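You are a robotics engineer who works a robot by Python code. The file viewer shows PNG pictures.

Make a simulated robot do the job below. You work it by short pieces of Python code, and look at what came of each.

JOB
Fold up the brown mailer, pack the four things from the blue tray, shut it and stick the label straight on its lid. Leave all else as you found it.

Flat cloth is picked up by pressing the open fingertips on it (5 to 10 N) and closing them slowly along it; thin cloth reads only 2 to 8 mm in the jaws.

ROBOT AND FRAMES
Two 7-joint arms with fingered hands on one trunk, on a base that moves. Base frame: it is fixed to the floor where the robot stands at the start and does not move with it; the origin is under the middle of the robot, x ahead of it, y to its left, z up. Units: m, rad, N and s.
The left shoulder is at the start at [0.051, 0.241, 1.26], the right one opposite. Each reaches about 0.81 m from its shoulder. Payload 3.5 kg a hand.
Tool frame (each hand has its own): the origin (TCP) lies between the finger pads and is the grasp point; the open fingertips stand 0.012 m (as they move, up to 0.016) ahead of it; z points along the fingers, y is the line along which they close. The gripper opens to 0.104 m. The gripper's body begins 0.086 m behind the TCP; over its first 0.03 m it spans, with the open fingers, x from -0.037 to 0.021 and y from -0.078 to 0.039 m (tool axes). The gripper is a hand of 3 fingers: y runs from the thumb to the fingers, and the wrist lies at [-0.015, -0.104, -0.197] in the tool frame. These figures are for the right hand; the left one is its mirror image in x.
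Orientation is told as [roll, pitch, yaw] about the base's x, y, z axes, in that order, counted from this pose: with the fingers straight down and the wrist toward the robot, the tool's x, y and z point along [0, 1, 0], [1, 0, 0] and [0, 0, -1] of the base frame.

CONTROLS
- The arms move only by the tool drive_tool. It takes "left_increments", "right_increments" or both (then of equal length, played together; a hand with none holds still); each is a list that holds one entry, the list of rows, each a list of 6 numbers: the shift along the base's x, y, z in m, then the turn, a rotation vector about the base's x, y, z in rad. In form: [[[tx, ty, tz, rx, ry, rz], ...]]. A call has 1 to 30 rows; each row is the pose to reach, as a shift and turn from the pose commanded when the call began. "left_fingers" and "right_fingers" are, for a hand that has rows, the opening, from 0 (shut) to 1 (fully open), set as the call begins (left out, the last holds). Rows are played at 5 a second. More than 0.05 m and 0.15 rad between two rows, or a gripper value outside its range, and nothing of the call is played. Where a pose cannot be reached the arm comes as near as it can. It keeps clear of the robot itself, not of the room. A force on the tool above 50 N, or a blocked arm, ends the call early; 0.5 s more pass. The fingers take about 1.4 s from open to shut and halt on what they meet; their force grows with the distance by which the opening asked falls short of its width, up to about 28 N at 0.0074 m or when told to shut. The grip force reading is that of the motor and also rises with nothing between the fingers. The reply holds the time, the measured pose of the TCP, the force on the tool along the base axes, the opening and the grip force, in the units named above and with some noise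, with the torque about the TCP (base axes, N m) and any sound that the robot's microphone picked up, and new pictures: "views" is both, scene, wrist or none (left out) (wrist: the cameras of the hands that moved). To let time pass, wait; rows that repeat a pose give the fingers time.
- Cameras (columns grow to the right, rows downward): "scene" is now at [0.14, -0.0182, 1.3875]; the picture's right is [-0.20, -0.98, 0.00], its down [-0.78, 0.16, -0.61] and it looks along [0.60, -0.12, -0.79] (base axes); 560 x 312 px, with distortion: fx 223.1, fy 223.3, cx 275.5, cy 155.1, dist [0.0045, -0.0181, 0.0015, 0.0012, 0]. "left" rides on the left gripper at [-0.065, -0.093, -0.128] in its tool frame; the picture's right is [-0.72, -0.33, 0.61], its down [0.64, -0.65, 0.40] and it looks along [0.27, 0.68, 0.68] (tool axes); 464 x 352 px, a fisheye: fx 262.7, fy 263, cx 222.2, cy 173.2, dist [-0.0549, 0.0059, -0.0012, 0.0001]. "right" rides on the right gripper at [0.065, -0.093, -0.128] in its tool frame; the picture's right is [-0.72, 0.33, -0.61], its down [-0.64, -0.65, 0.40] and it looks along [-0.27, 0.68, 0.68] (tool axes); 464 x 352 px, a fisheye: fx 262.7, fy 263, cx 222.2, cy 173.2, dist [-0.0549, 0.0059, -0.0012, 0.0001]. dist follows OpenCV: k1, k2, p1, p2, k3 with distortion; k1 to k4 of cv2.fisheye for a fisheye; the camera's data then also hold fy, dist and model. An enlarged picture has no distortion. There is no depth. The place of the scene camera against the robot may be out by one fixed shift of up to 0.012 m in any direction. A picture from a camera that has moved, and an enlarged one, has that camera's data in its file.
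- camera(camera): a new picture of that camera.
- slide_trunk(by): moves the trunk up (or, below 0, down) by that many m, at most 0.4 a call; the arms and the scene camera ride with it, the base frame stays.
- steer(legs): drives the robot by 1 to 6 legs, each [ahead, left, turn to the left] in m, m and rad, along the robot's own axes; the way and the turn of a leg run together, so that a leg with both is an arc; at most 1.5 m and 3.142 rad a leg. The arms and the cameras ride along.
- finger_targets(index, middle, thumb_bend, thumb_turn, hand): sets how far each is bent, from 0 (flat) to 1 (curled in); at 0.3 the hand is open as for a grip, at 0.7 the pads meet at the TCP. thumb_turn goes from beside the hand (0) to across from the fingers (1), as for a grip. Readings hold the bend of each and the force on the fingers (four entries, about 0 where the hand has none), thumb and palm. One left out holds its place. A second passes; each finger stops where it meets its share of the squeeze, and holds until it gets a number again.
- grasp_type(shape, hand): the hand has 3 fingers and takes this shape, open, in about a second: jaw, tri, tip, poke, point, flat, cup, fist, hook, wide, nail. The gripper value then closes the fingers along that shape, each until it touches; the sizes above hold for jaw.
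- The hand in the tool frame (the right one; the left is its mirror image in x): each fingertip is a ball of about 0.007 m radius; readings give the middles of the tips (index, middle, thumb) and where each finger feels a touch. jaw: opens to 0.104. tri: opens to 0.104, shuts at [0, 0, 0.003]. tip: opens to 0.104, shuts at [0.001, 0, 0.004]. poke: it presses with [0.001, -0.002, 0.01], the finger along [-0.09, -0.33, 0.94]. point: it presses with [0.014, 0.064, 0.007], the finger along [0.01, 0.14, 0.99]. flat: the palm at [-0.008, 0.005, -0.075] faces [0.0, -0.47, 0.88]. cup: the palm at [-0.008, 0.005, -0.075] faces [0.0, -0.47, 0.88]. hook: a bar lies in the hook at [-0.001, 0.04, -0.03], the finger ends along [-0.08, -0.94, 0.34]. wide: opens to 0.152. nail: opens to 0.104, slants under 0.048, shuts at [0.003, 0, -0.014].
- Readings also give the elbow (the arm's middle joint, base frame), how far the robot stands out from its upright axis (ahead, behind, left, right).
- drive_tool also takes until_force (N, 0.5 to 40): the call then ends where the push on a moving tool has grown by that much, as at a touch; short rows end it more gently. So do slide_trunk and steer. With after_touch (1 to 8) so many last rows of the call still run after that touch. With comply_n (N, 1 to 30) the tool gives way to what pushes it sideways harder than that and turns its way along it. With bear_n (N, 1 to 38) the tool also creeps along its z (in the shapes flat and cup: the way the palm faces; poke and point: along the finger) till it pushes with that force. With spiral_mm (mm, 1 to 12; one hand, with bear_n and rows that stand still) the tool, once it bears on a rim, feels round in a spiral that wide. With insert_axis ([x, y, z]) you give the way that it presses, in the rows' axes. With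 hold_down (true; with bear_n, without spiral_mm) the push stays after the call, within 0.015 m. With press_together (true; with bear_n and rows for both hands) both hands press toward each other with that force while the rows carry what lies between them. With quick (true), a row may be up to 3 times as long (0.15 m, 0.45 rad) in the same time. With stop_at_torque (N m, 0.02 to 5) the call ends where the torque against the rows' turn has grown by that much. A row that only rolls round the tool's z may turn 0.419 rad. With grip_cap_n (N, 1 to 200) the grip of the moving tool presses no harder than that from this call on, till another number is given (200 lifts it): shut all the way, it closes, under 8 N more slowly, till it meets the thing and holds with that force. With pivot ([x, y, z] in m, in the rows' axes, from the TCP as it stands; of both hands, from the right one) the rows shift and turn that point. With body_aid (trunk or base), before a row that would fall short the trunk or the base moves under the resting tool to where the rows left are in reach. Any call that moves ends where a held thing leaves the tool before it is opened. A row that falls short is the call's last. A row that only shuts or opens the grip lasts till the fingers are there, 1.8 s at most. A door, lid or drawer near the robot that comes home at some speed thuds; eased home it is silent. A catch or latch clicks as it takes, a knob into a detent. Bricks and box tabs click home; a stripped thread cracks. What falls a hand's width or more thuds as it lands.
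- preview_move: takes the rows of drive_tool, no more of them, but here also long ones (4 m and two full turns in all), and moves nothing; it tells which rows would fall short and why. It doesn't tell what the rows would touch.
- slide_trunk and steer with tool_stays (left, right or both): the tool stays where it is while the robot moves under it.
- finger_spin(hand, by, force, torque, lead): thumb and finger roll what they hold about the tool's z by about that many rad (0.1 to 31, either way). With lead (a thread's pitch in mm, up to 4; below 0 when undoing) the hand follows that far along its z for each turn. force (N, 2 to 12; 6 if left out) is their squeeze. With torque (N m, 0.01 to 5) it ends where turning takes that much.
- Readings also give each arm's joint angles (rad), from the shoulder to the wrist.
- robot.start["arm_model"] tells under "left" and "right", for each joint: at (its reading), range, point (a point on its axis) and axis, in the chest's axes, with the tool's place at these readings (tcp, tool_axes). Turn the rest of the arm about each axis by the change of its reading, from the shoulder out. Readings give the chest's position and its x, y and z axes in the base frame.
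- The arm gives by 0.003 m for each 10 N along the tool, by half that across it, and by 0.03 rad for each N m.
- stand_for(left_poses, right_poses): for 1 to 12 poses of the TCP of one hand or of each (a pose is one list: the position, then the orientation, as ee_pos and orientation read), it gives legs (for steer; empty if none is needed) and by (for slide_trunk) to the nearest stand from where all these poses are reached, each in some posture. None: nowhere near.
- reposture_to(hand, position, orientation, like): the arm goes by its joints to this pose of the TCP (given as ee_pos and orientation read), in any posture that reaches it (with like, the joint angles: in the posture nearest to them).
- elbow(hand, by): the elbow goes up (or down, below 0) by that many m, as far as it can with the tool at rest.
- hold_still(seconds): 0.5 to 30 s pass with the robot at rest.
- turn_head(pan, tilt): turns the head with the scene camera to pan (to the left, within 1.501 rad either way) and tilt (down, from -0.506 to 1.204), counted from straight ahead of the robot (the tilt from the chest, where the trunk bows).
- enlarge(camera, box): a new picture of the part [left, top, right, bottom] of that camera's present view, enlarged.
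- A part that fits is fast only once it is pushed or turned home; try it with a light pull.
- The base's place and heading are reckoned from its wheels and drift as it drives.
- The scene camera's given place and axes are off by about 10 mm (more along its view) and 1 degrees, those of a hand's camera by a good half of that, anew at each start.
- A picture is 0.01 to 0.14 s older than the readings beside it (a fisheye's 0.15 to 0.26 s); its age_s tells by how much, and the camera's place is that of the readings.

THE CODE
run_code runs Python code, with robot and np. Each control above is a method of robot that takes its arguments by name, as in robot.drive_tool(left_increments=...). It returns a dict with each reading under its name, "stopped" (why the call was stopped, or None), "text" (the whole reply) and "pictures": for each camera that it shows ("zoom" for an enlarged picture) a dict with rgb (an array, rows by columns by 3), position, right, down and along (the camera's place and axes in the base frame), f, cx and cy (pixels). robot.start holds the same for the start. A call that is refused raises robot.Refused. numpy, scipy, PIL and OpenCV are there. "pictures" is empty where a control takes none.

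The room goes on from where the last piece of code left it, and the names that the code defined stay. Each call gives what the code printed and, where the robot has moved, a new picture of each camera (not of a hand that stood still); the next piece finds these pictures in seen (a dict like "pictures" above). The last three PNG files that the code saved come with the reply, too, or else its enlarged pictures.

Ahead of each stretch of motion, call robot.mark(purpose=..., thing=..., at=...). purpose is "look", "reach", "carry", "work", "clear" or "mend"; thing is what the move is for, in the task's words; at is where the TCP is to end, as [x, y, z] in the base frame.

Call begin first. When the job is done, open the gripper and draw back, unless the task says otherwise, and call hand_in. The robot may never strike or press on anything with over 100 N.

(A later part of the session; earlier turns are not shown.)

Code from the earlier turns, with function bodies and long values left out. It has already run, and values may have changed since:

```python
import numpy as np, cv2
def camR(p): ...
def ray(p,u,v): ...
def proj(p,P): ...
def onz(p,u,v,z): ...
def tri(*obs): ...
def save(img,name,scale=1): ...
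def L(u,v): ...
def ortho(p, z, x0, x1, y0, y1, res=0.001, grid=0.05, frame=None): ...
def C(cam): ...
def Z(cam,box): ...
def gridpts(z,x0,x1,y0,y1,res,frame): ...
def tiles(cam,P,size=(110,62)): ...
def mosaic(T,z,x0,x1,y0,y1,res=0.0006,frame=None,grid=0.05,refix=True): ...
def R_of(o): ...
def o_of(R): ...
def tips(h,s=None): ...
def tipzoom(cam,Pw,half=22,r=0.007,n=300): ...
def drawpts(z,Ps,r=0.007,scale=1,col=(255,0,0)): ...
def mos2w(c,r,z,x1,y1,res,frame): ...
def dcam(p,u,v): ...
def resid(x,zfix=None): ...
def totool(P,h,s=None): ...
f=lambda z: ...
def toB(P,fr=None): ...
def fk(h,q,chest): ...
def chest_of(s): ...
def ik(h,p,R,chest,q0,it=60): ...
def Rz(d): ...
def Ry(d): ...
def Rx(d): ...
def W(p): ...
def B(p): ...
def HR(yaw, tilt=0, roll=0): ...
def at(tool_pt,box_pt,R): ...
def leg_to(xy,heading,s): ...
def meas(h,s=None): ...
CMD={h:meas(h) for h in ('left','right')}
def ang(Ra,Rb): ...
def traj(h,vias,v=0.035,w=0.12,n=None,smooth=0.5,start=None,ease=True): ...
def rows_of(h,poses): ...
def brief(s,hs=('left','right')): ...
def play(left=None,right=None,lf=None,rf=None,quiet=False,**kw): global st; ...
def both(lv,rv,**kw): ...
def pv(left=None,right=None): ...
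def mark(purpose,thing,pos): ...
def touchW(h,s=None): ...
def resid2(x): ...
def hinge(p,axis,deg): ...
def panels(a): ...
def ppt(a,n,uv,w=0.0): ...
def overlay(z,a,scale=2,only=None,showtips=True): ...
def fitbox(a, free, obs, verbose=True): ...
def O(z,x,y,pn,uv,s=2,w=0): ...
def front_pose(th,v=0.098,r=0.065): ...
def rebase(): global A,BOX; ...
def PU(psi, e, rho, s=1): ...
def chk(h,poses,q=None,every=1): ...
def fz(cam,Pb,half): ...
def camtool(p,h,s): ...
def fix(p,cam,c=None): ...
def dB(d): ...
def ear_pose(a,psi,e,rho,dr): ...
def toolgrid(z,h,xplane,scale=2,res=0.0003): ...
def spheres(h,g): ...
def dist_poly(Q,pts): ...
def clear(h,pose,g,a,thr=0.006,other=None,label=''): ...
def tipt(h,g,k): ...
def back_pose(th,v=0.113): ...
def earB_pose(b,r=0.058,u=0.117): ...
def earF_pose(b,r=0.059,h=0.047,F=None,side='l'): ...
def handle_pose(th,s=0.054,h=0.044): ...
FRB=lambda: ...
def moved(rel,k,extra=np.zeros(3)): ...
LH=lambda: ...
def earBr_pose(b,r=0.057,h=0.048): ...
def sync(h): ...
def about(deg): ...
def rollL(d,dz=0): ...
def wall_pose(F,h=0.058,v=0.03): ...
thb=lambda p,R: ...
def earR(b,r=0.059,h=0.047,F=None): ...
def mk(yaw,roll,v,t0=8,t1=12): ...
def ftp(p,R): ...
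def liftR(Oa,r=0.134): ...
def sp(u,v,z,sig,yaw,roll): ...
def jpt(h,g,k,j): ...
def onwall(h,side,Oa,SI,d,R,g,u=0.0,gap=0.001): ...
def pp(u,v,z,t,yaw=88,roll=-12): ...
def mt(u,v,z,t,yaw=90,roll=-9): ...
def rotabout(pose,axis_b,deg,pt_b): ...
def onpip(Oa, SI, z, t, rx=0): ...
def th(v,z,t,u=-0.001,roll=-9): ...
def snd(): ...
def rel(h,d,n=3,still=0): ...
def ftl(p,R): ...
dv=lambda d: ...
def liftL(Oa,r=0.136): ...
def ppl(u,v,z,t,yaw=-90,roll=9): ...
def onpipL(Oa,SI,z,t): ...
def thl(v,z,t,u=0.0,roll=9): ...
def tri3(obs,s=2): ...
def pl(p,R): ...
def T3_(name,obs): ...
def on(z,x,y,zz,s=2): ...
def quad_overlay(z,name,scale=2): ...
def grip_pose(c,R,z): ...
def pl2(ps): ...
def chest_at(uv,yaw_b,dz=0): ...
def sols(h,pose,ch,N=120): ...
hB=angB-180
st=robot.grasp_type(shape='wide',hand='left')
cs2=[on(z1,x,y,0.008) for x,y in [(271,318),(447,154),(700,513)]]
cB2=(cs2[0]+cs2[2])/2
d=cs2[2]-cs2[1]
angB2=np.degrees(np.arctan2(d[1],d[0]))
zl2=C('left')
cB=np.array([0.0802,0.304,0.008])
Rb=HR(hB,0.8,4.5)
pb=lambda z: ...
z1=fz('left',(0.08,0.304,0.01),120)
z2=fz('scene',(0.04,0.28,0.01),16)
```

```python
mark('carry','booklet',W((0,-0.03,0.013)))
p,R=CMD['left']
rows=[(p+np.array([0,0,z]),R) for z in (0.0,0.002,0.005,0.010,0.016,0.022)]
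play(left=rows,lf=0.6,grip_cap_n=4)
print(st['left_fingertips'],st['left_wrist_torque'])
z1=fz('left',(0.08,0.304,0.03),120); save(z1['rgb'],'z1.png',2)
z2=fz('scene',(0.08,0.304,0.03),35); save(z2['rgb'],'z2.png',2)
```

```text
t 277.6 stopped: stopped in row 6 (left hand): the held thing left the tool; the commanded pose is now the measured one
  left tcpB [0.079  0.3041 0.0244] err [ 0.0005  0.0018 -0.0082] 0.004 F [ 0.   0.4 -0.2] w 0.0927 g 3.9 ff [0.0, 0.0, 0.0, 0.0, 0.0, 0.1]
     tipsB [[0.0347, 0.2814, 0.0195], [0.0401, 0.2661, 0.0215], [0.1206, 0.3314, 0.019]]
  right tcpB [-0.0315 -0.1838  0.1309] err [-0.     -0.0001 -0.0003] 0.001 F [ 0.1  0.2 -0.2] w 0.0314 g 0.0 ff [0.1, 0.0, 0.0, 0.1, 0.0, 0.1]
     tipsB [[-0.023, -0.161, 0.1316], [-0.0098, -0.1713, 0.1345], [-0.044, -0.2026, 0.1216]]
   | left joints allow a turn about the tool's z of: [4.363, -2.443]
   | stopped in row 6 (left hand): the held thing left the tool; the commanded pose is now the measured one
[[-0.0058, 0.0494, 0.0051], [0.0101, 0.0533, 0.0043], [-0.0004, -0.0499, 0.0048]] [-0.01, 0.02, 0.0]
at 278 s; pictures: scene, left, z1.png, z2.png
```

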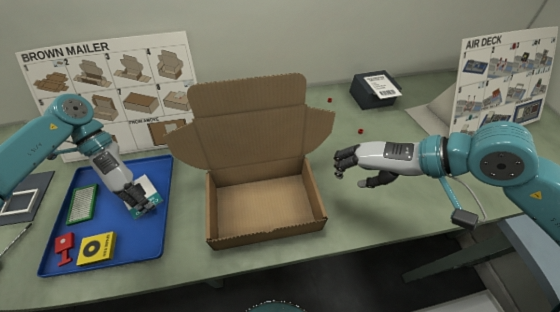

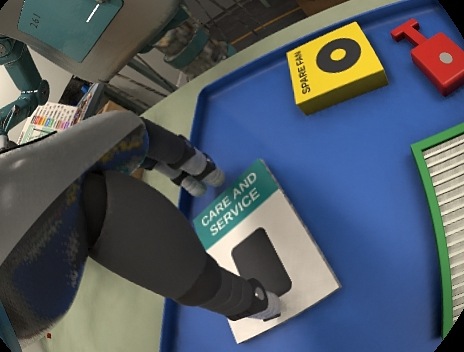

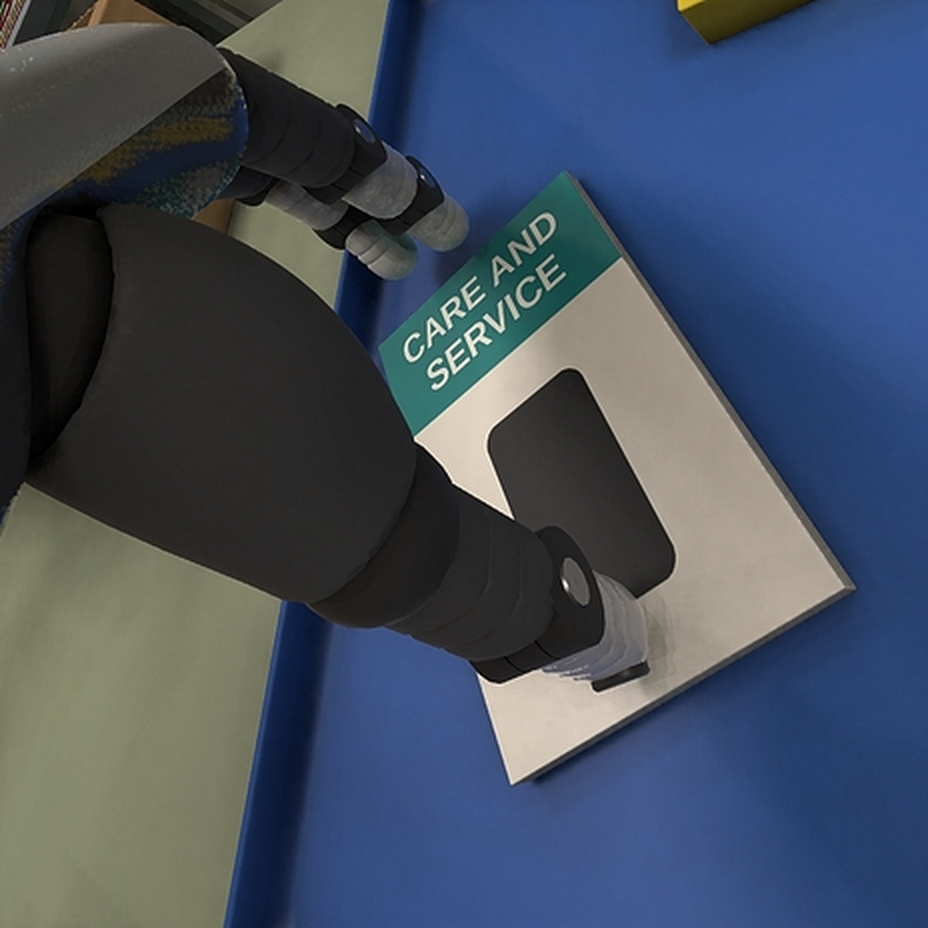

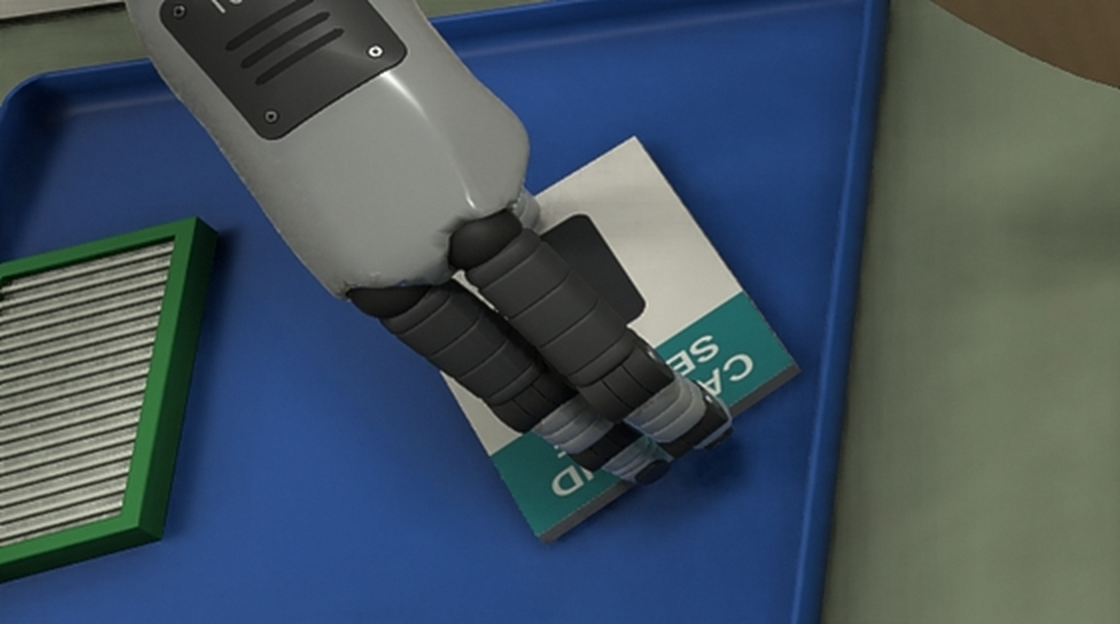

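```python
zl=C('left'); pT,RT=meas('left')
def toolpt(z,x,y,xp,s=1):
    o,d=ray(z,(x+.5)/s-.5,(y+.5)/s-.5); o=(o-pT)@RT; d=d@RT; return o+d*(xp-o[0])/d[0]
for nm,(x,y),tip in [('tip1.0',(260,295),(-0.0591,0.0025)),('tip.87',(261,305),(-0.0529,0.0034)),('tipcl',(256,295),(-0.0436,0.0029)),('wide.70',(262,302),(-0.0587,0.0015)),('wide.6',(259,293),(-0.0499,0.0048)),('wide.745',(262,328),(-0.0674,-0.0029))]:
    for xp in (-0.009,-0.011):
        P=toolpt(zl,x,y,xp); print(nm,xp,P.round(4),'len %.4f slant %.0f'%(np.hypot(tip[0]-P[1],tip[1]-P[2]),np.degrees(np.arctan2(tip[0]-P[1],tip[1]-P[2]))))
print(st['left_fingertips'])
T=tips('left')
za=fz('left',B(T[2])+[0,0,0.008],35); save(za['rgb'],'za.png',2)
zb=fz('left',B(T[0])+[0,0,0.012],35); save(zb['rgb'],'zb.png',2)
for z,k in ((za,2),(zb,0),(zb,1)): print(np.array(proj(z,T[k]))*2)
```

```text
tip1.0 -0.009 [-0.009  -0.0479 -0.0161] len 0.0217 slant -31
tip1.0 -0.011 [-0.011  -0.0491 -0.0202] len 0.0248 slant -24
tip.87 -0.009 [-0.009  -0.0533 -0.0194] len 0.0228 slant 1
tip.87 -0.011 [-0.011  -0.0544 -0.0234] len 0.0268 slant 3
tipcl -0.009 [-0.009  -0.048  -0.0197] len 0.0230 slant 11
tipcl -0.011 [-0.011  -0.0492 -0.0237] len 0.0272 slant 12
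wide.70 -0.009 [-0.009  -0.0517 -0.0173] len 0.0200 slant -20
wide.70 -0.011 [-0.011  -0.0528 -0.0213] len 0.0235 slant -14
wide.6 -0.009 [-0.009  -0.0467 -0.0161] len 0.0212 slant -9
wide.6 -0.011 [-0.011  -0.048  -0.0202] len 0.0251 slant -4
wide.745 -0.009 [-0.009  -0.0646 -0.0273] len 0.0245 slant -7
wide.745 -0.011 [-0.011  -0.0652 -0.0309] len 0.0281 slant -4
[[-0.0058, 0.0494, 0.0051], [0.0101, 0.0533, 0.0043], [-0.0004, -0.0499, 0.0048]]
[[509.2162 400.2972]]
[[626.6241 541.395 ]]
[[400.0984 668.6887]]
at 278 s; pictures: za.png, zb.png
```

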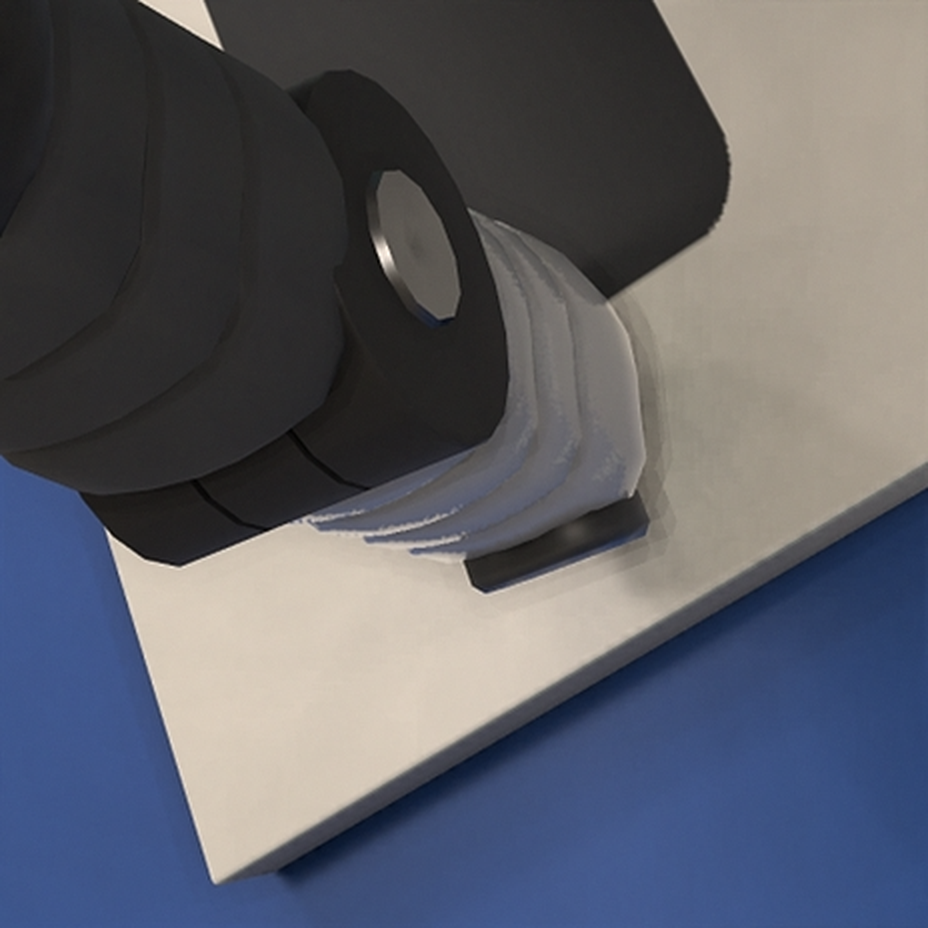

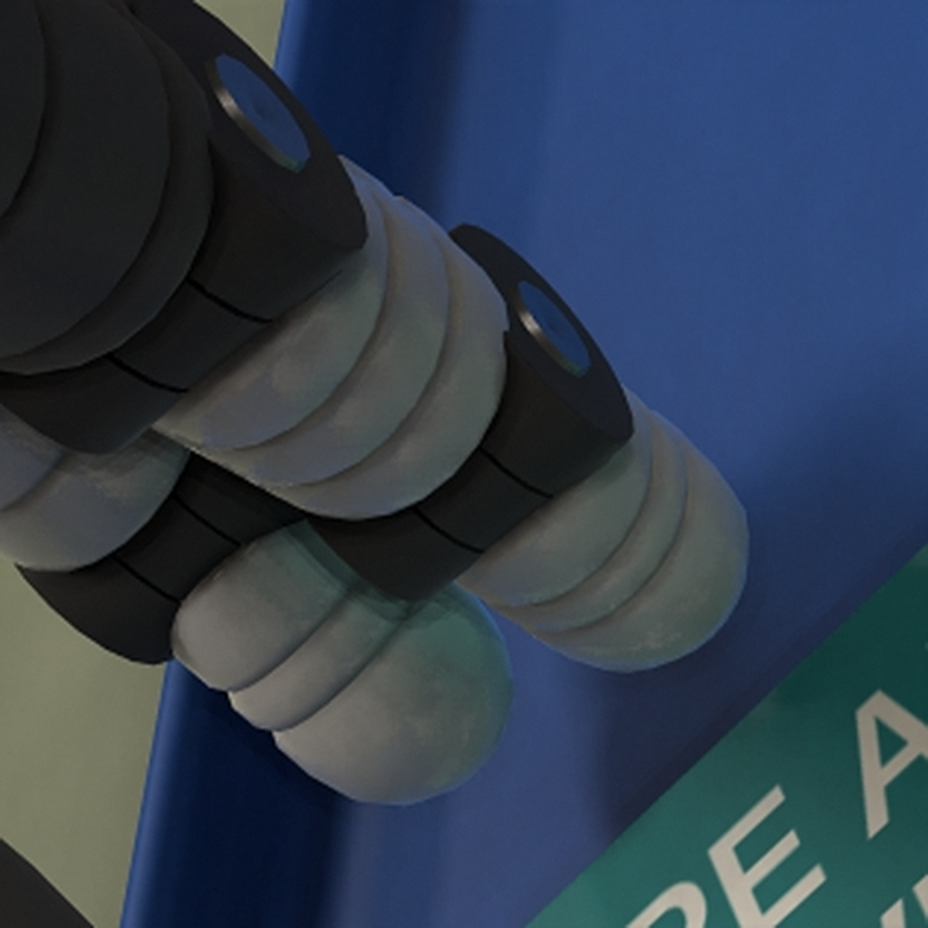

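```python
for xp in (-0.014,-0.016):
    a=toolpt(zb,262,112,xp-0.002,2); b=toolpt(zb,553,328,xp,2); print(a.round(4),b.round(4),'slant inward',np.degrees(np.arctan2(b[1]-0.0494,0.0051-b[2])),np.hypot(b[1]-0.0494,0.0051-b[2]))
for xp in (-0.009,-0.011,-0.012):
    b=toolpt(za,415,245,xp,2); print(b.round(4),'thumb slant inward',np.degrees(np.arctan2(-0.0499-b[1],0.0048-b[2])))
for xy,xp in (((650,525),-0.005),((485,592),0.004),((635,495),-0.005)):
    print('nail',toolpt(za,*xy,xp,2).round(4))
# booklet pose and thickness
cs=[on(z1,x,y,0.008) for x,y in [(566,171),(848,584),(512,784)]]
print(np.round(cs,4), np.linalg.norm(cs[0]-cs[1]), np.linalg.norm(cs[2]-cs[1]))
cB=(cs[0]+cs[2])/2; d=cs[1]-cs[0]; angB=np.degrees(np.arctan2(d[1],d[0])); print(cB,angB)
zc=fz('scene',cs[0],8); save(zc['rgb'],'zc.png',2)
zd=fz('left',cs[1],20); save(zd['rgb'],'zd.png',2)
```

```text
[-0.016   0.0455 -0.0351] [-0.014   0.0489 -0.0105] slant inward -1.738267582451107 0.015605794809653982
[-0.018   0.0399 -0.039 ] [-0.016   0.0434 -0.0153] slant inward -16.387198822909593 0.02122769497801467
[-0.009  -0.0472 -0.0157] thumb slant inward -7.5943404055053625
[-0.011  -0.0484 -0.0198] thumb slant inward -3.3911636783088412
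[-0.012  -0.0491 -0.0219] thumb slant inward -1.7620929918118846
nail [-0.005  -0.0581  0.0042]
nail [ 0.004  -0.0572  0.002 ]
nail [-0.005  -0.0567  0.0041]
[[0.0225 0.3115 0.008 ]
 [0.1094 0.3673 0.008 ]
 [0.1493 0.3049 0.008 ]] 0.10328726296361411 0.07404681039397523
[0.0859 0.3082 0.008 ] 32.71955676794634
at 278 s; pictures: zc.png, zd.png
```

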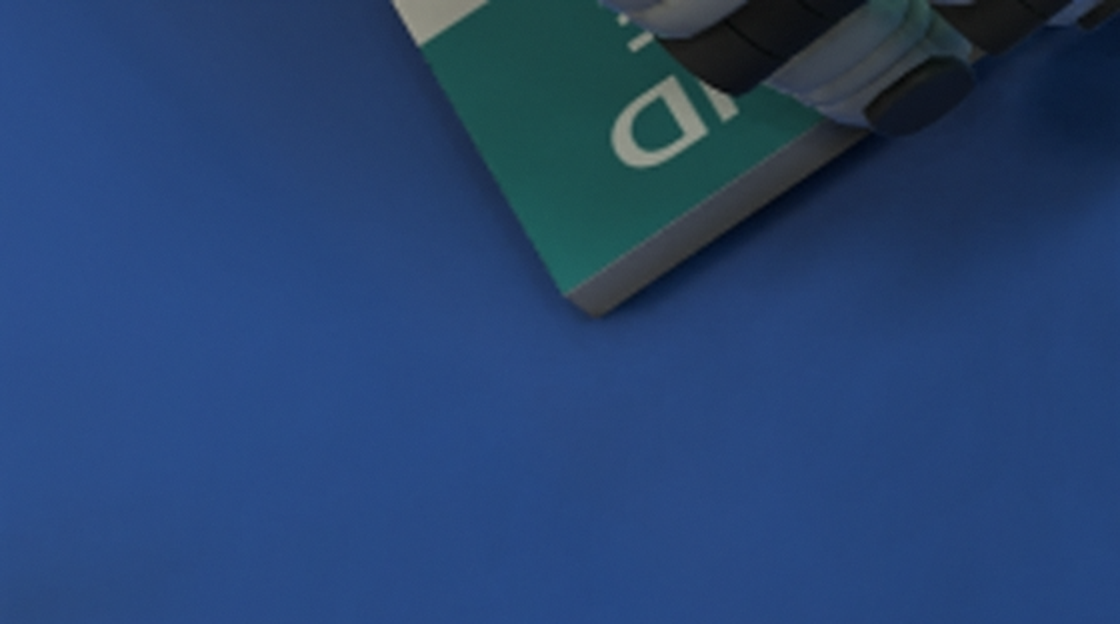

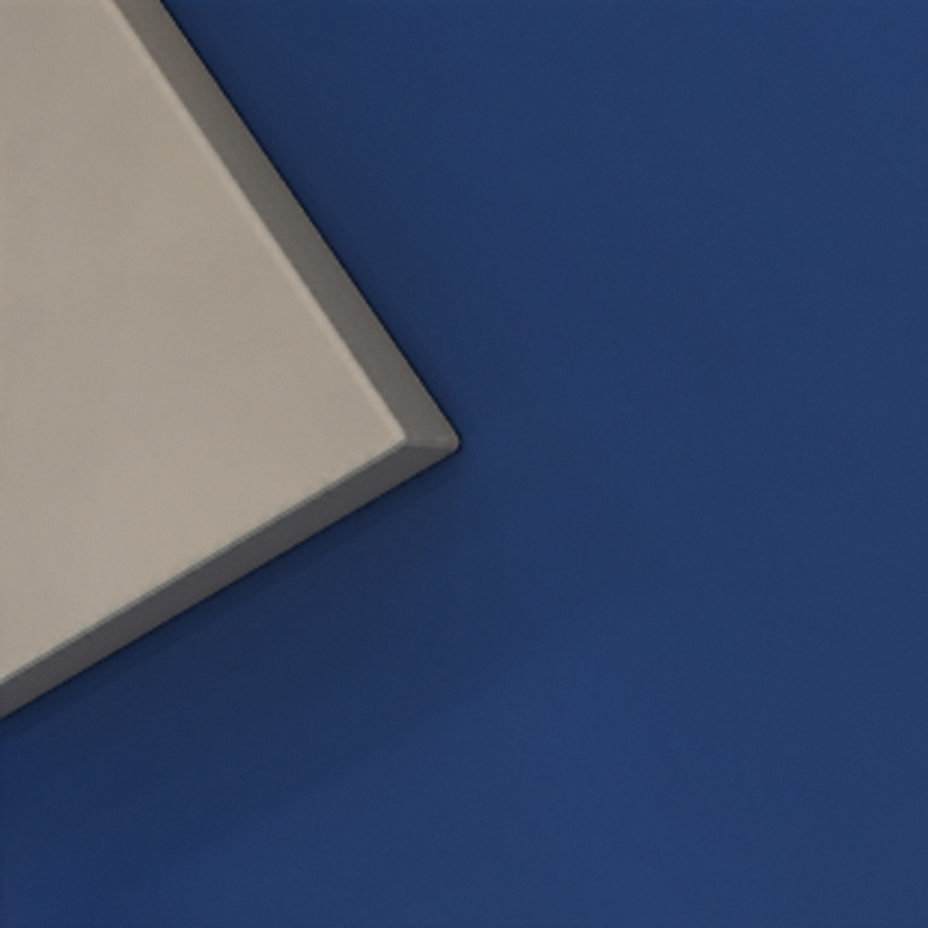

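```python
for z,t,b in ((zc,(566,296),(598,318)),(zd,(405,440),(460,441))):
    Pb=on(z,*b,0.002); hs=np.linspace(0.003,0.014,111); e=[np.linalg.norm(on(z,*t,h)[:2]-Pb[:2]) for h in hs]
    print(Pb.round(4),'top z',hs[np.argmin(e)],min(e))
```

```text
[0.0242 0.3109 0.002 ] top z 0.0073999999999999995 8.826166040734699e-05
[0.1099 0.3667 0.002 ] top z 0.0076 0.00010231986434813288
at 278 s; pictures: none, as the robot has not moved
```

```python
cB=np.array([0.0862,0.3082,0.008]); hS=-53.2
mark('mend','booklet',W((cB[0],cB[1],0.012)))
Rb=HR(hS,0,0)
pb=lambda z,R=None:(at((-0.003,0,0),(cB[0],cB[1],z),Rb if R is None else R),Rb if R is None else R)
vias=[(W((cB[0],cB[1],0.036)),HR(-120,0.4,2)),pb(0.034)]
rows=traj('left',vias,v=0.03,w=0.14)
r=pv(left=rows)
if 'every row' in r['text']:
    play(left=rows)
    st=robot.finger_targets(index=0.35,middle=0.95,thumb_bend=0.35,thumb_turn=1.0,hand='left'); brief(st,['left']); print(st['left_fingertips'],st['left_bend'])
    z1=fz('left',(0.08,0.31,0.015),110); save(z1['rgb'],'z1.png',2)
    z2=fz('scene',(0.08,0.31,0.03),32); save(z2['rgb'],'z2.png',2)
```

```text
PREVIEW 13 rows: every row is in reach
left fingertips at the last pose, as now bent (base frame): [[0.663, 0.41, 0.831], [0.677, 0.421, 0.832], [0.588, 0.475, 0.832]]
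t 280.6 stopped: None
  left tcpB [0.0891 0.3083 0.0328] err [ 0.0005 -0.0017 -0.0012] 0.007 F [0.8 0.6 0.1] w 0.0914 g 0.1 ff [0.0, 0.0, 0.0, 0.0, 0.0, 0.0]
     tipsB [[0.1162, 0.2622, 0.029], [0.129, 0.2722, 0.03], [0.0576, 0.3513, 0.03]]
  right tcpB [-0.0316 -0.1837  0.1309] err [-0.0001 -0.0001 -0.0003] 0.001 F [ 0.5  0.2 -0.5] w 0.0314 g 0.1 ff [0.1, 0.0, 0.2, 0.1, 0.0, 0.1]
     tipsB [[-0.0231, -0.161, 0.1316], [-0.0099, -0.1713, 0.1345], [-0.0441, -0.2025, 0.1216]]
   | left joints allow a turn about the tool's z of: [5.934, -0.175]
t 281.9 stopped: None
  left tcpB [0.0889 0.3084 0.0328] err [ 0.0001 -0.0009 -0.0007] 0.007 F [-0.4  0.2  0.1] w 0.0914 g 0.0 ff [0.0, 0.0, 0.0, 0.0, 0.1, 0.0]
     tipsB [[0.1159, 0.2622, 0.0289], [0.121, 0.2822, 0.0289], [0.0575, 0.3515, 0.0302]]
   | left_mean force: [0.13, -0.06, 0.02]
   | right_mean force: [-0.17, -0.02, -0.22]
[[-0.0057, 0.0532, 0.0038], [0.0103, 0.0401, 0.0039], [0.0002, -0.0533, 0.0027]] [0.35, 0.45, 0.34, 0.98]
at 282 s; pictures: scene, left, z1.png, z2.png
```

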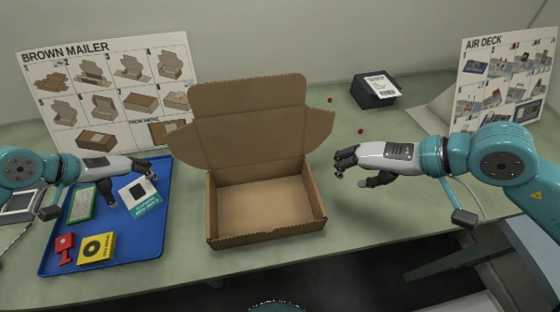

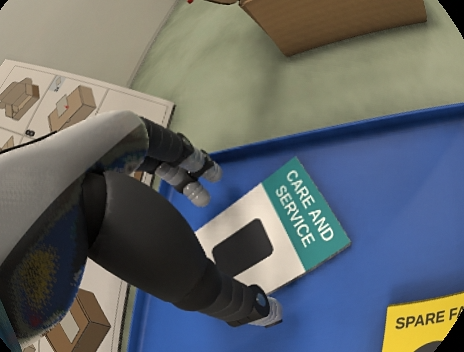

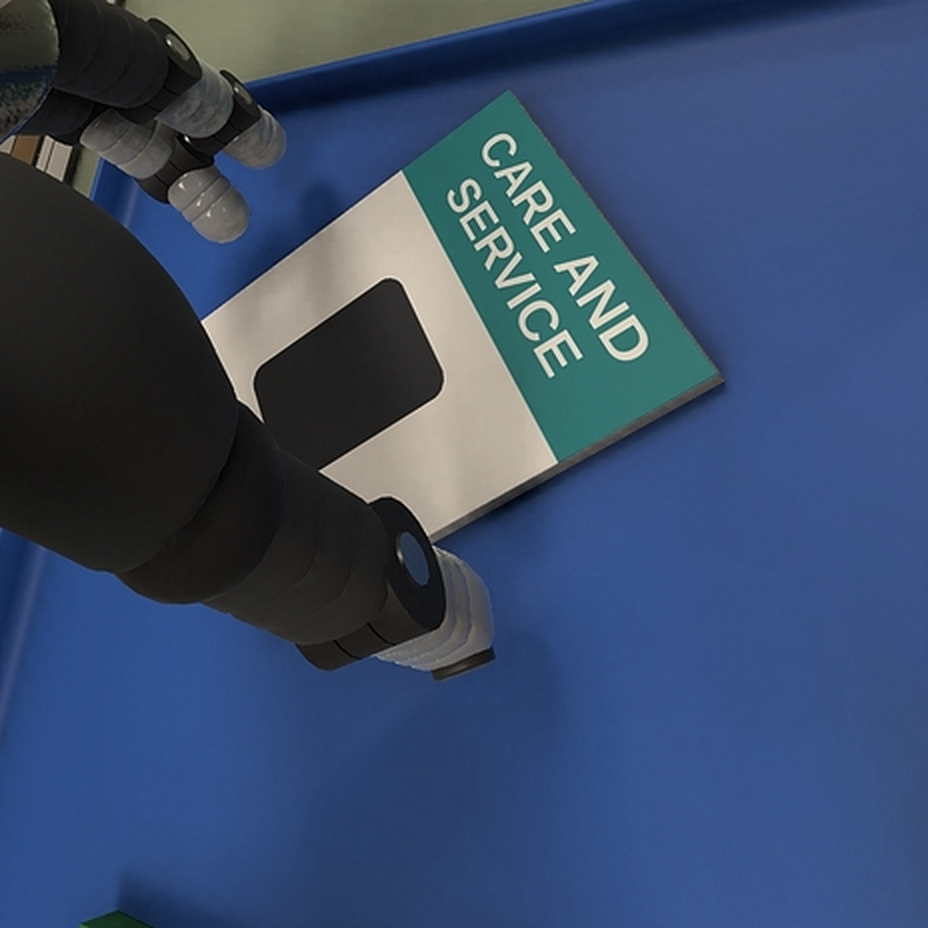

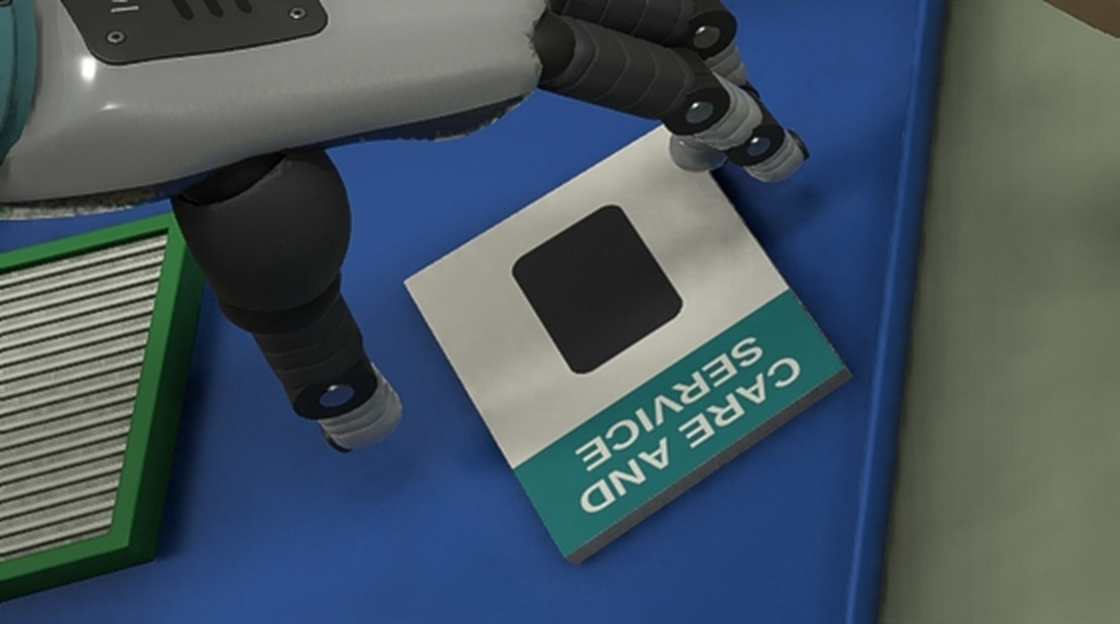

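```python
r=robot.camera(camera='left'); print(r['text'][:600]); save(r['pictures']['left']['rgb'],'l.png',2)
```

```text
taken
at 282 s; pictures: l.png
```

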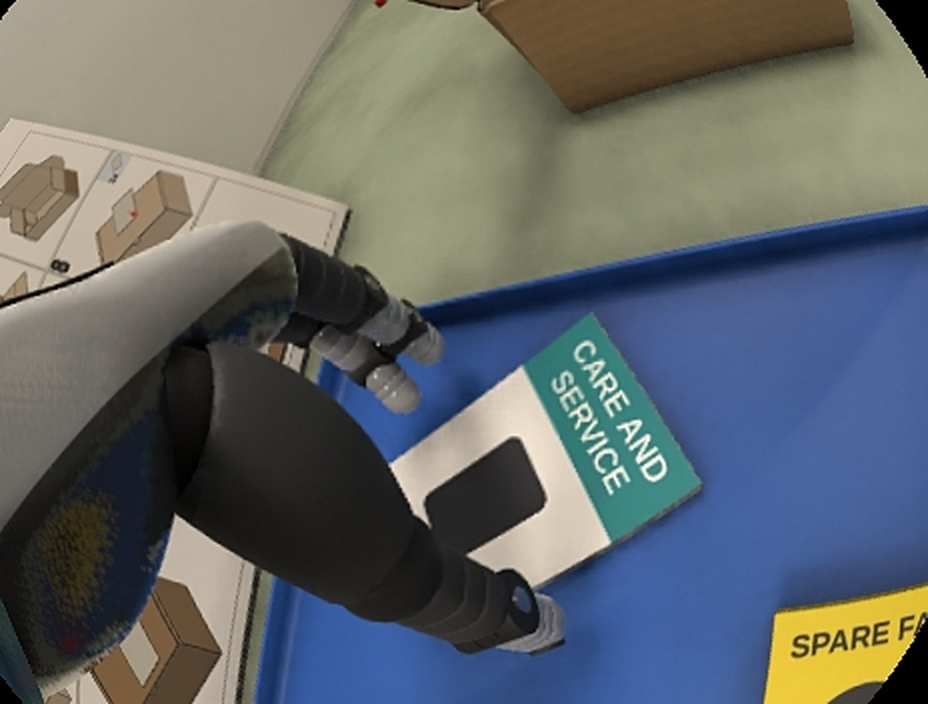

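```python
play(left=[pb(0.032),pb(0.031),pb(0.030),pb(0.029),pb(0.028)],grip_cap_n=200); print(st['left_fingertips'],st['left_bend'])
```

```text
t 283.5 stopped: None
  left tcpB [0.0884 0.31   0.0294] err [-0.0002  0.      0.0014] 0.006 F [-0.7  0.1 -0.1] w 0.0914 g 0.1 ff [0.0, 0.1, 0.0, 0.0, 0.0, 0.0]
     tipsB [[0.1156, 0.264, 0.0253], [0.0873, 0.3286, 0.0647], [0.0566, 0.3528, 0.027]]
  right tcpB [-0.0317 -0.1837  0.1309] err [-0.0002 -0.     -0.0003] 0.001 F [-0.5  0.3  0.3] w 0.0314 g 0.0 ff [0.0, 0.0, 0.1, 0.0, 0.0, 0.1]
     tipsB [[-0.0232, -0.1609, 0.1316], [-0.01, -0.1712, 0.1345], [-0.0442, -0.2025, 0.1216]]
   | left joints allow a turn about the tool's z of: [5.934, -0.175]
[[-0.0057, 0.0532, 0.0038], [0.0102, -0.0157, -0.0352], [0.0002, -0.0533, 0.0027]] [0.35, 0.89, 0.34, 0.98]
at 283 s; pictures: scene, left
```

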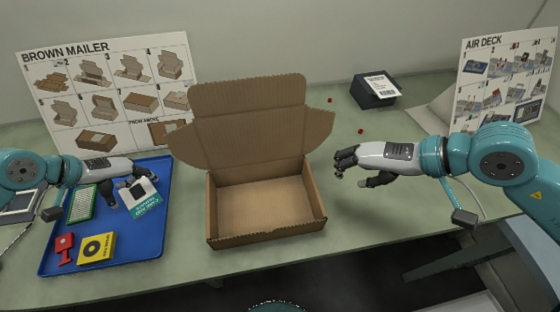

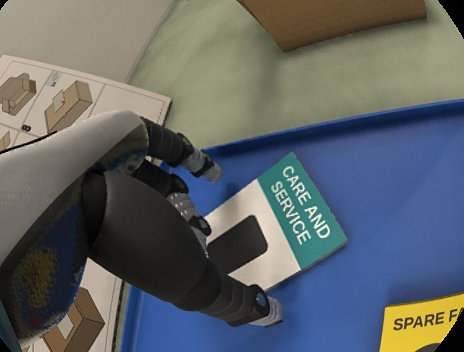

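```python
st=robot.finger_targets(index=0.39,thumb_bend=0.395,hand='left'); print(st['left_fingertips'],st['left_bend'])
Rb=HR(hS,0.8,0)
play(left=[pb(z) for z in (0.024,0.019,0.015,0.013,0.0115,0.010,0.0085,0.007)],until_force=2.5,grip_cap_n=4)
print(st['left_fingertips'],st['left_bend'],st['left_wrist_torque'])
z1=fz('left',(0.085,0.31,0.008),110); save(z1['rgb'],'z1.png',2)
z2=fz('scene',(0.085,0.31,0.015),26); save(z2['rgb'],'z2.png',2)
```

```text
[[-0.0062, 0.0478, 0.004], [0.0106, -0.0114, -0.0485], [0.0002, -0.0477, 0.0025]] [0.39, 0.95, 0.38, 0.98]
t 286.1 stopped: stopped in row 6 (left hand): the force on the tool changed by as much as was asked; the commanded pose now lies on the row's line, as far along as the tool got
  left tcpB [0.0888 0.3087 0.0133] err [ 0.0002 -0.0013  0.0063] 0.002 F [-0.7  0.  -0.9] w 0.0815 g 0.1 ff [0.1, 0.1, 0.0, 0.1, 0.3, 0.1]
     tipsB [[0.1126, 0.2668, 0.01], [0.0901, 0.3248, 0.0616], [0.0594, 0.3473, 0.0087]]
  right tcpB [-0.0317 -0.1837  0.1309] err [-0.0002 -0.     -0.0003] 0.001 F [-0.3 -0.7 -0.2] w 0.0314 g 0.1 ff [0.0, 0.0, 0.1, 0.0, 0.1, 0.1]
     tipsB [[-0.0232, -0.1609, 0.1316], [-0.01, -0.1712, 0.1345], [-0.0442, -0.2025, 0.1216]]
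   | left joints allow a turn about the tool's z of: [6.109, -0.175]
   | stopped in row 6 (left hand): the force on the tool changed by as much as was asked; the commanded pose now lies on the row's line, as far along as the tool got
[[-0.0062, 0.0478, 0.004], [0.0106, -0.0114, -0.0485], [-0.0004, -0.0486, 0.0039]] [0.39, 0.95, 0.38, 0.99] [-0.01, 0.07, -0.03]
at 286 s; pictures: scene, left, z1.png, z2.png
```

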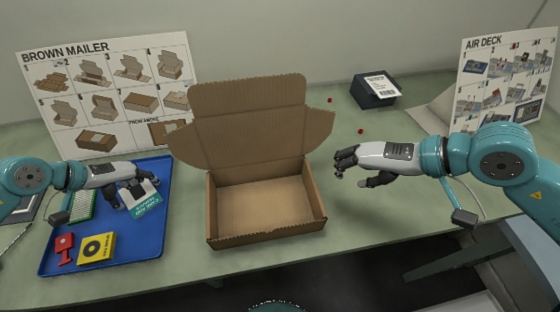

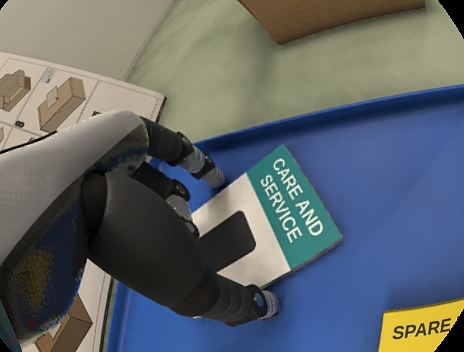

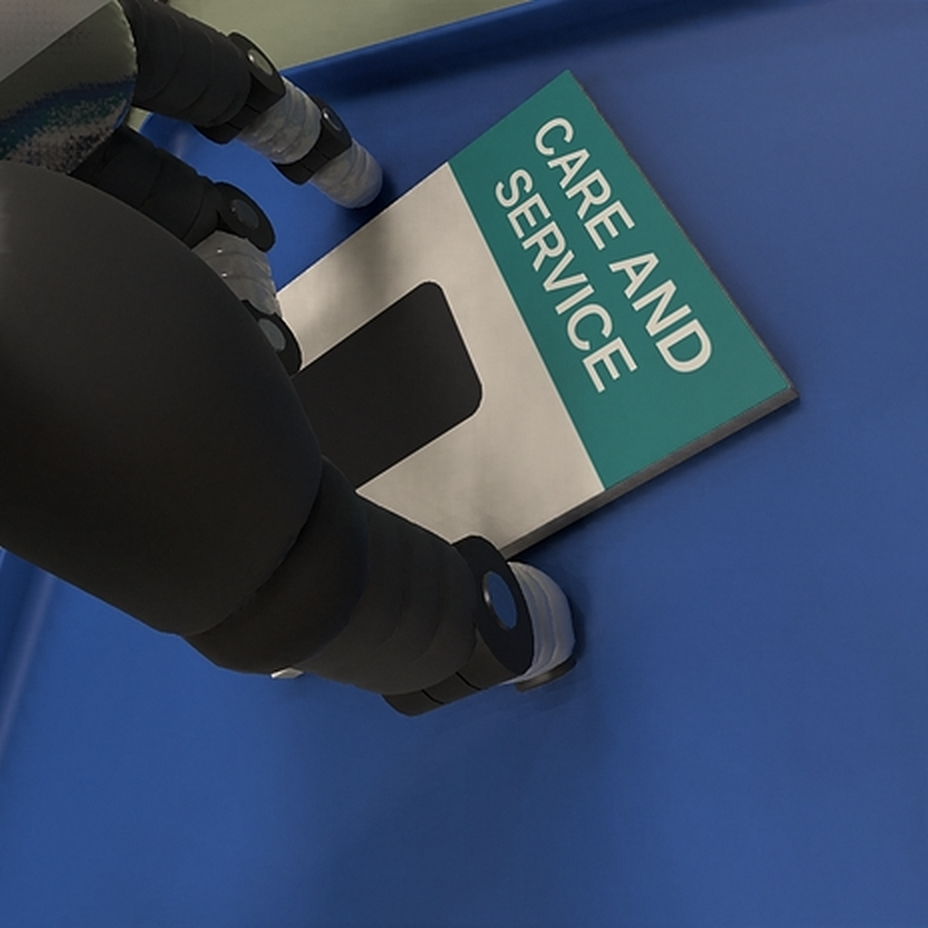

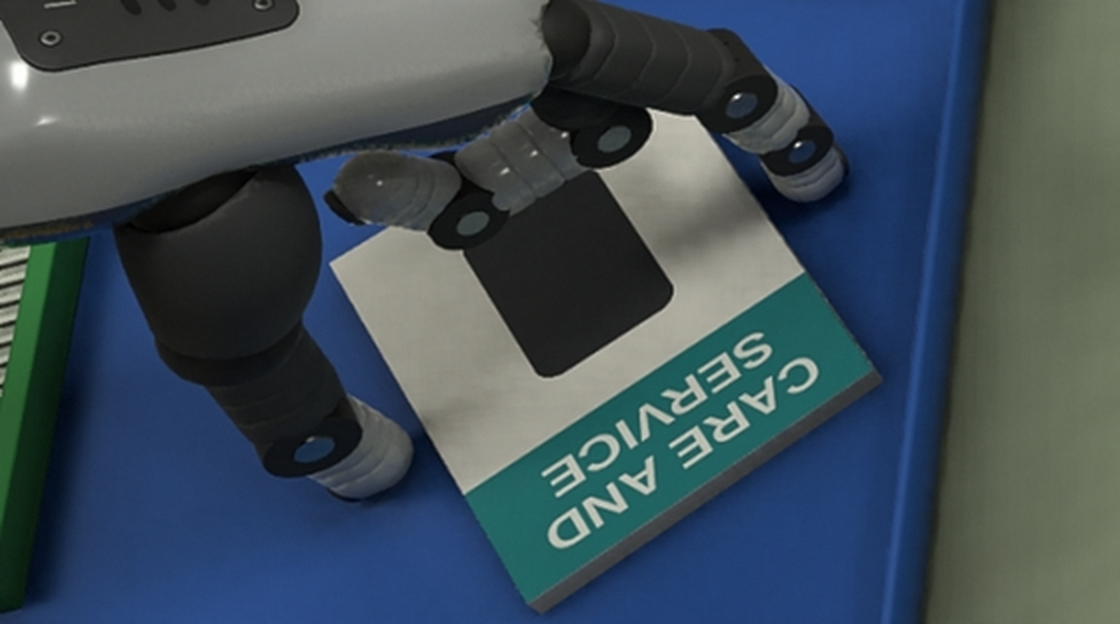

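```python
za=fz('left',(0.04,0.24,0.008),70); save(za['rgb'],'za.png',2)
zb=fz('scene',(0.04,0.245,0.008),28); save(zb['rgb'],'zb.png',2)
for xp in (-0.009,-0.011):
    b=toolpt(z1,499,600,xp,2); print(b.round(4))
zs=C('scene'); save(zs['rgb'],'s.png',2)
```

```text
[-0.009  -0.1065  0.1921]
[-0.011  -0.101   0.1817]
at 286 s; pictures: za.png, zb.png, s.png
```

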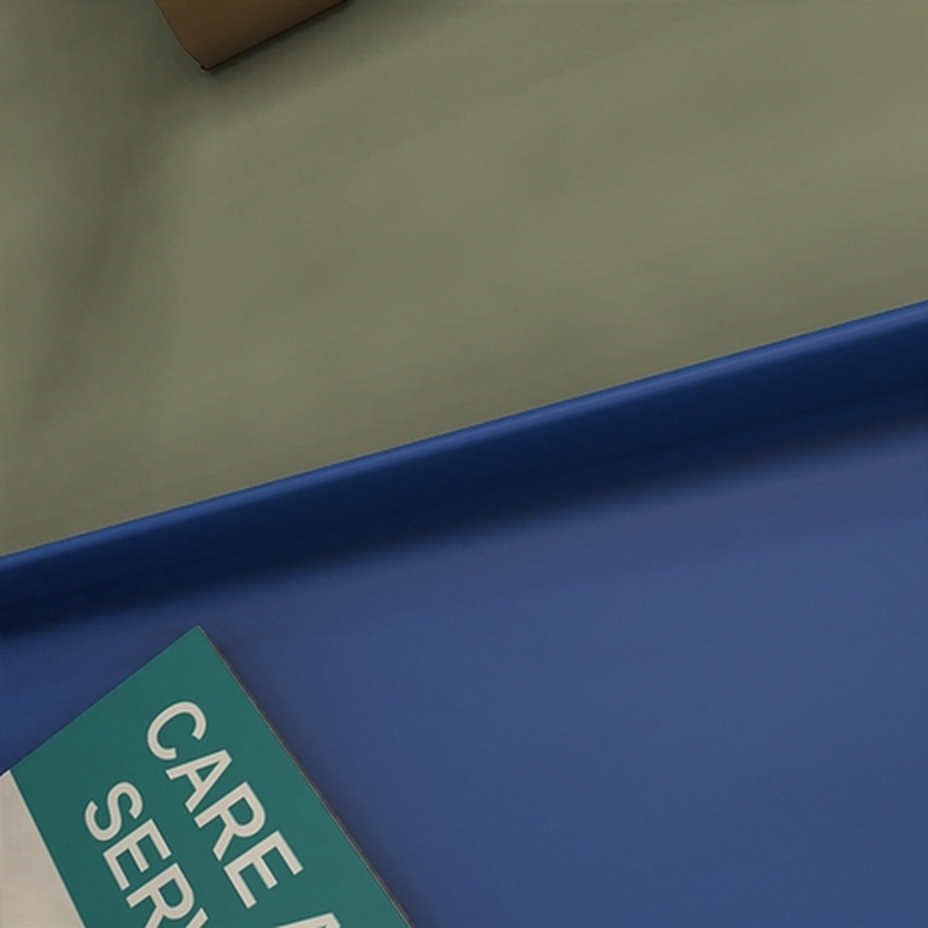

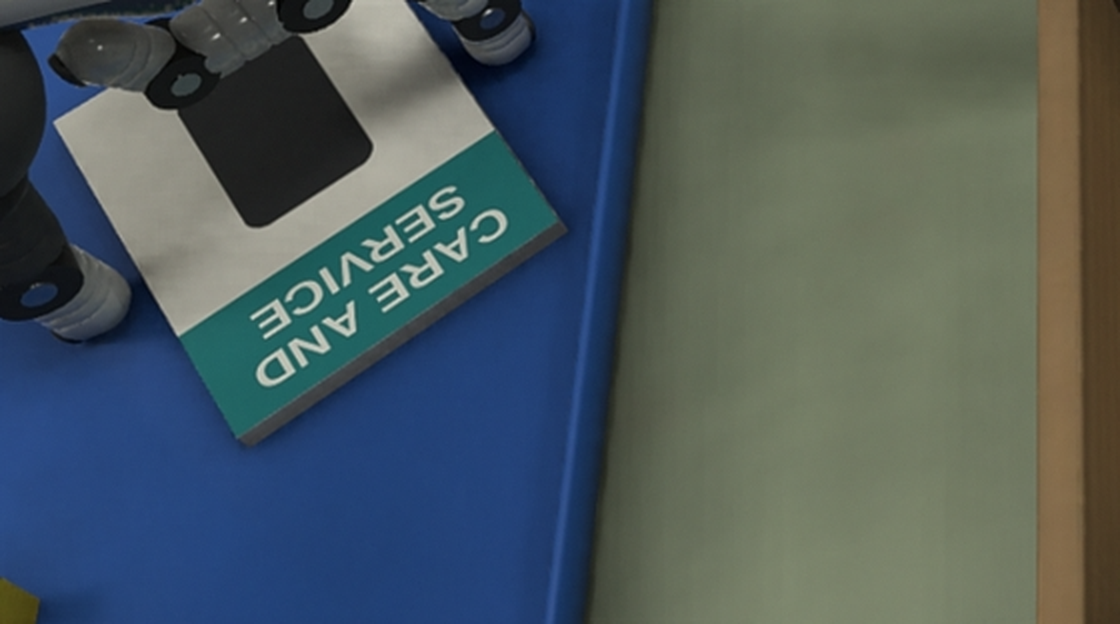

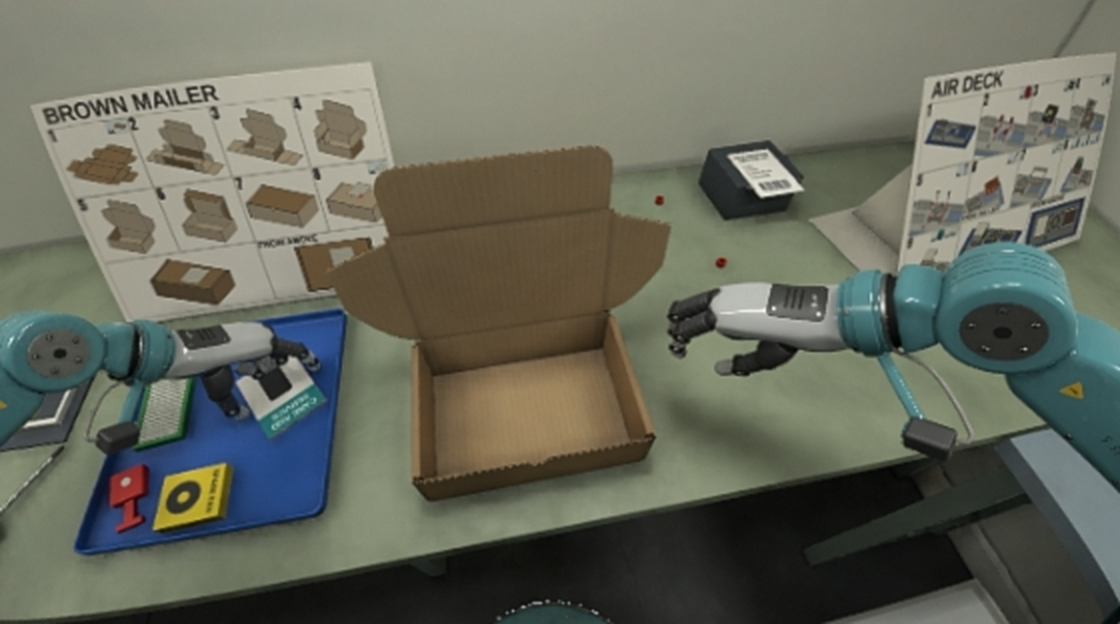

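```python
cl=on(za,198,626,0.0076); cs_=on(zb,560,220,0.0076); off=cl-cs_; print(cl,cs_,off)
for h in (0.008,0.010,0.012,0.014,0.016):
    a,b=on(za,0,556,h),on(za,928,298,h); c,d=on(zb,607,60,h)+off,on(zb,548,600,h)+off
    print(h,'left sil',a.round(4)[:2],b.round(4)[:2],'scene inner',c.round(4)[:2],d.round(4)[:2])
print('outer foot',(on(zb,648,30,-0.003)+off).round(4),(on(zb,587,600,-0.003)+off).round(4))
print('dark band foot',on(za,0,620,0.002).round(4),on(za,928,392,0.002).round(4))
print(B(za['position']),B(zb['position']))
```

```text
[0.0617 0.2487 0.0076] [0.064  0.2486 0.0076] [-0.0023  0.0001  0.    ]
0.008 left sil [0.096  0.2284] [-0.0143  0.2296] scene inner [0.1023 0.2421] [-0.0267  0.2415]
0.01 left sil [0.0944 0.2301] [-0.0142  0.2313] scene inner [0.101  0.2412] [-0.0276  0.2406]
0.012 left sil [0.0927 0.2319] [-0.0141  0.233 ] scene inner [0.0997 0.2404] [-0.0284  0.2397]
0.014 left sil [0.091  0.2336] [-0.014   0.2347] scene inner [0.0983 0.2395] [-0.0292  0.2388]
0.016 left sil [0.0894 0.2353] [-0.0139  0.2365] scene inner [0.097  0.2386] [-0.03   0.238]
outer foot [ 0.1163  0.238  -0.003 ] [-0.0238  0.2383 -0.003 ]
dark band foot [0.0989 0.2356 0.002 ] [-0.0131  0.2361  0.002 ]
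[-0.0091  0.3378  0.1343] [-0.2358  0.0148  0.5223]
at 286 s; pictures: none, as the robot has not moved
```

```python
mark('carry','booklet',W((0.045,0.298,0.013)))
st=robot.finger_targets(index=0.47,thumb_bend=0.47,hand='left'); brief(st,['left']); print(st['left_fingertips'],st['left_bend'])
z0=B(CMD['left'][0])[2]; print(z0)
R1=HR(hS-33,0.8,0)
tgt=(at((-0.003,0,0),(0.045,0.298,z0+0.0005),R1),R1)
rows=traj('left',[tgt],v=0.008,w=0.09)
r=pv(left=rows)
if 'every row' in r['text']:
    play(left=rows); print(st['left_fingertips'],st['left_bend'])
    z1=fz('left',(0.045,0.295,0.008),115); save(z1['rgb'],'z1.png',2)
    z2=fz('scene',(0.045,0.295,0.015),32); save(z2['rgb'],'z2.png',2)
```

```text
t 287.1 stopped: None
  left tcpB [0.0877 0.3089 0.0143] err [-0.0011  0.0001  0.001 ] 0.002 F [-0.2 -0.   0.3] w 0.0695 g 2.8 ff [2.6, 0.0, 0.1, 0.0, 2.9, 0.0]
     tipsB [[0.1077, 0.2714, 0.0116], [0.0889, 0.3249, 0.0626], [0.062, 0.342, 0.0111]]
   | left_mean force: [-0.41, 0.1, 0.59]
   | left_touch: [[-0.0054, 0.0378, 0.0056], -, [-0.0011, -0.0364, 0.0049]]
   | right_mean force: [-0.04, -0.13, 0.17]
[[-0.0065, 0.0419, 0.0033], [0.0106, -0.0114, -0.0485], [-0.0006, -0.042, 0.0026]] [0.43, 0.95, 0.44, 1.0]
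0.013299999999999979
PREVIEW 8 rows: every row is in reach
left fingertips at the last pose, as now bent (base frame): [[0.6, 0.382, 0.813], [0.597, 0.438, 0.865], [0.577, 0.463, 0.813]]
t 289.2 stopped: None
  left tcpB [0.0476 0.2981 0.0179] err [-0.0004 -0.0001  0.0041] 0.010 F [-0.3  0.5  3.9] w 0.0629 g 2.3 ff [3.3, 0.0, 0.0, 0.1, 1.0, 0.0]
     tipsB [[0.0444, 0.2577, 0.0146], [0.0573, 0.3113, 0.0661], [0.0494, 0.3349, 0.0145]]
  right tcpB [-0.0318 -0.1838  0.1309] err [-0.0003 -0.0001 -0.0003] 0.001 F [ 0.1 -0.1 -0.3] w 0.0314 g 0.0 ff [0.0, 0.0, 0.0, 0.1, 0.1, 0.0]
     tipsB [[-0.0233, -0.161, 0.1316], [-0.0101, -0.1713, 0.1345], [-0.0443, -0.2026, 0.1216]]
   | left_touch: [[-0.0064, 0.0398, 0.0086], -, [0.004, -0.0323, 0.0078]]
   | left joints allow a turn about the tool's z of: [5.585, -0.698]
[[-0.0059, 0.04, 0.0043], [0.0106, -0.0114, -0.0485], [0.0043, -0.0367, 0.0025]] [0.45, 0.95, 0.46, 1.0]
at 289 s; pictures: scene, left, z1.png, z2.png
```

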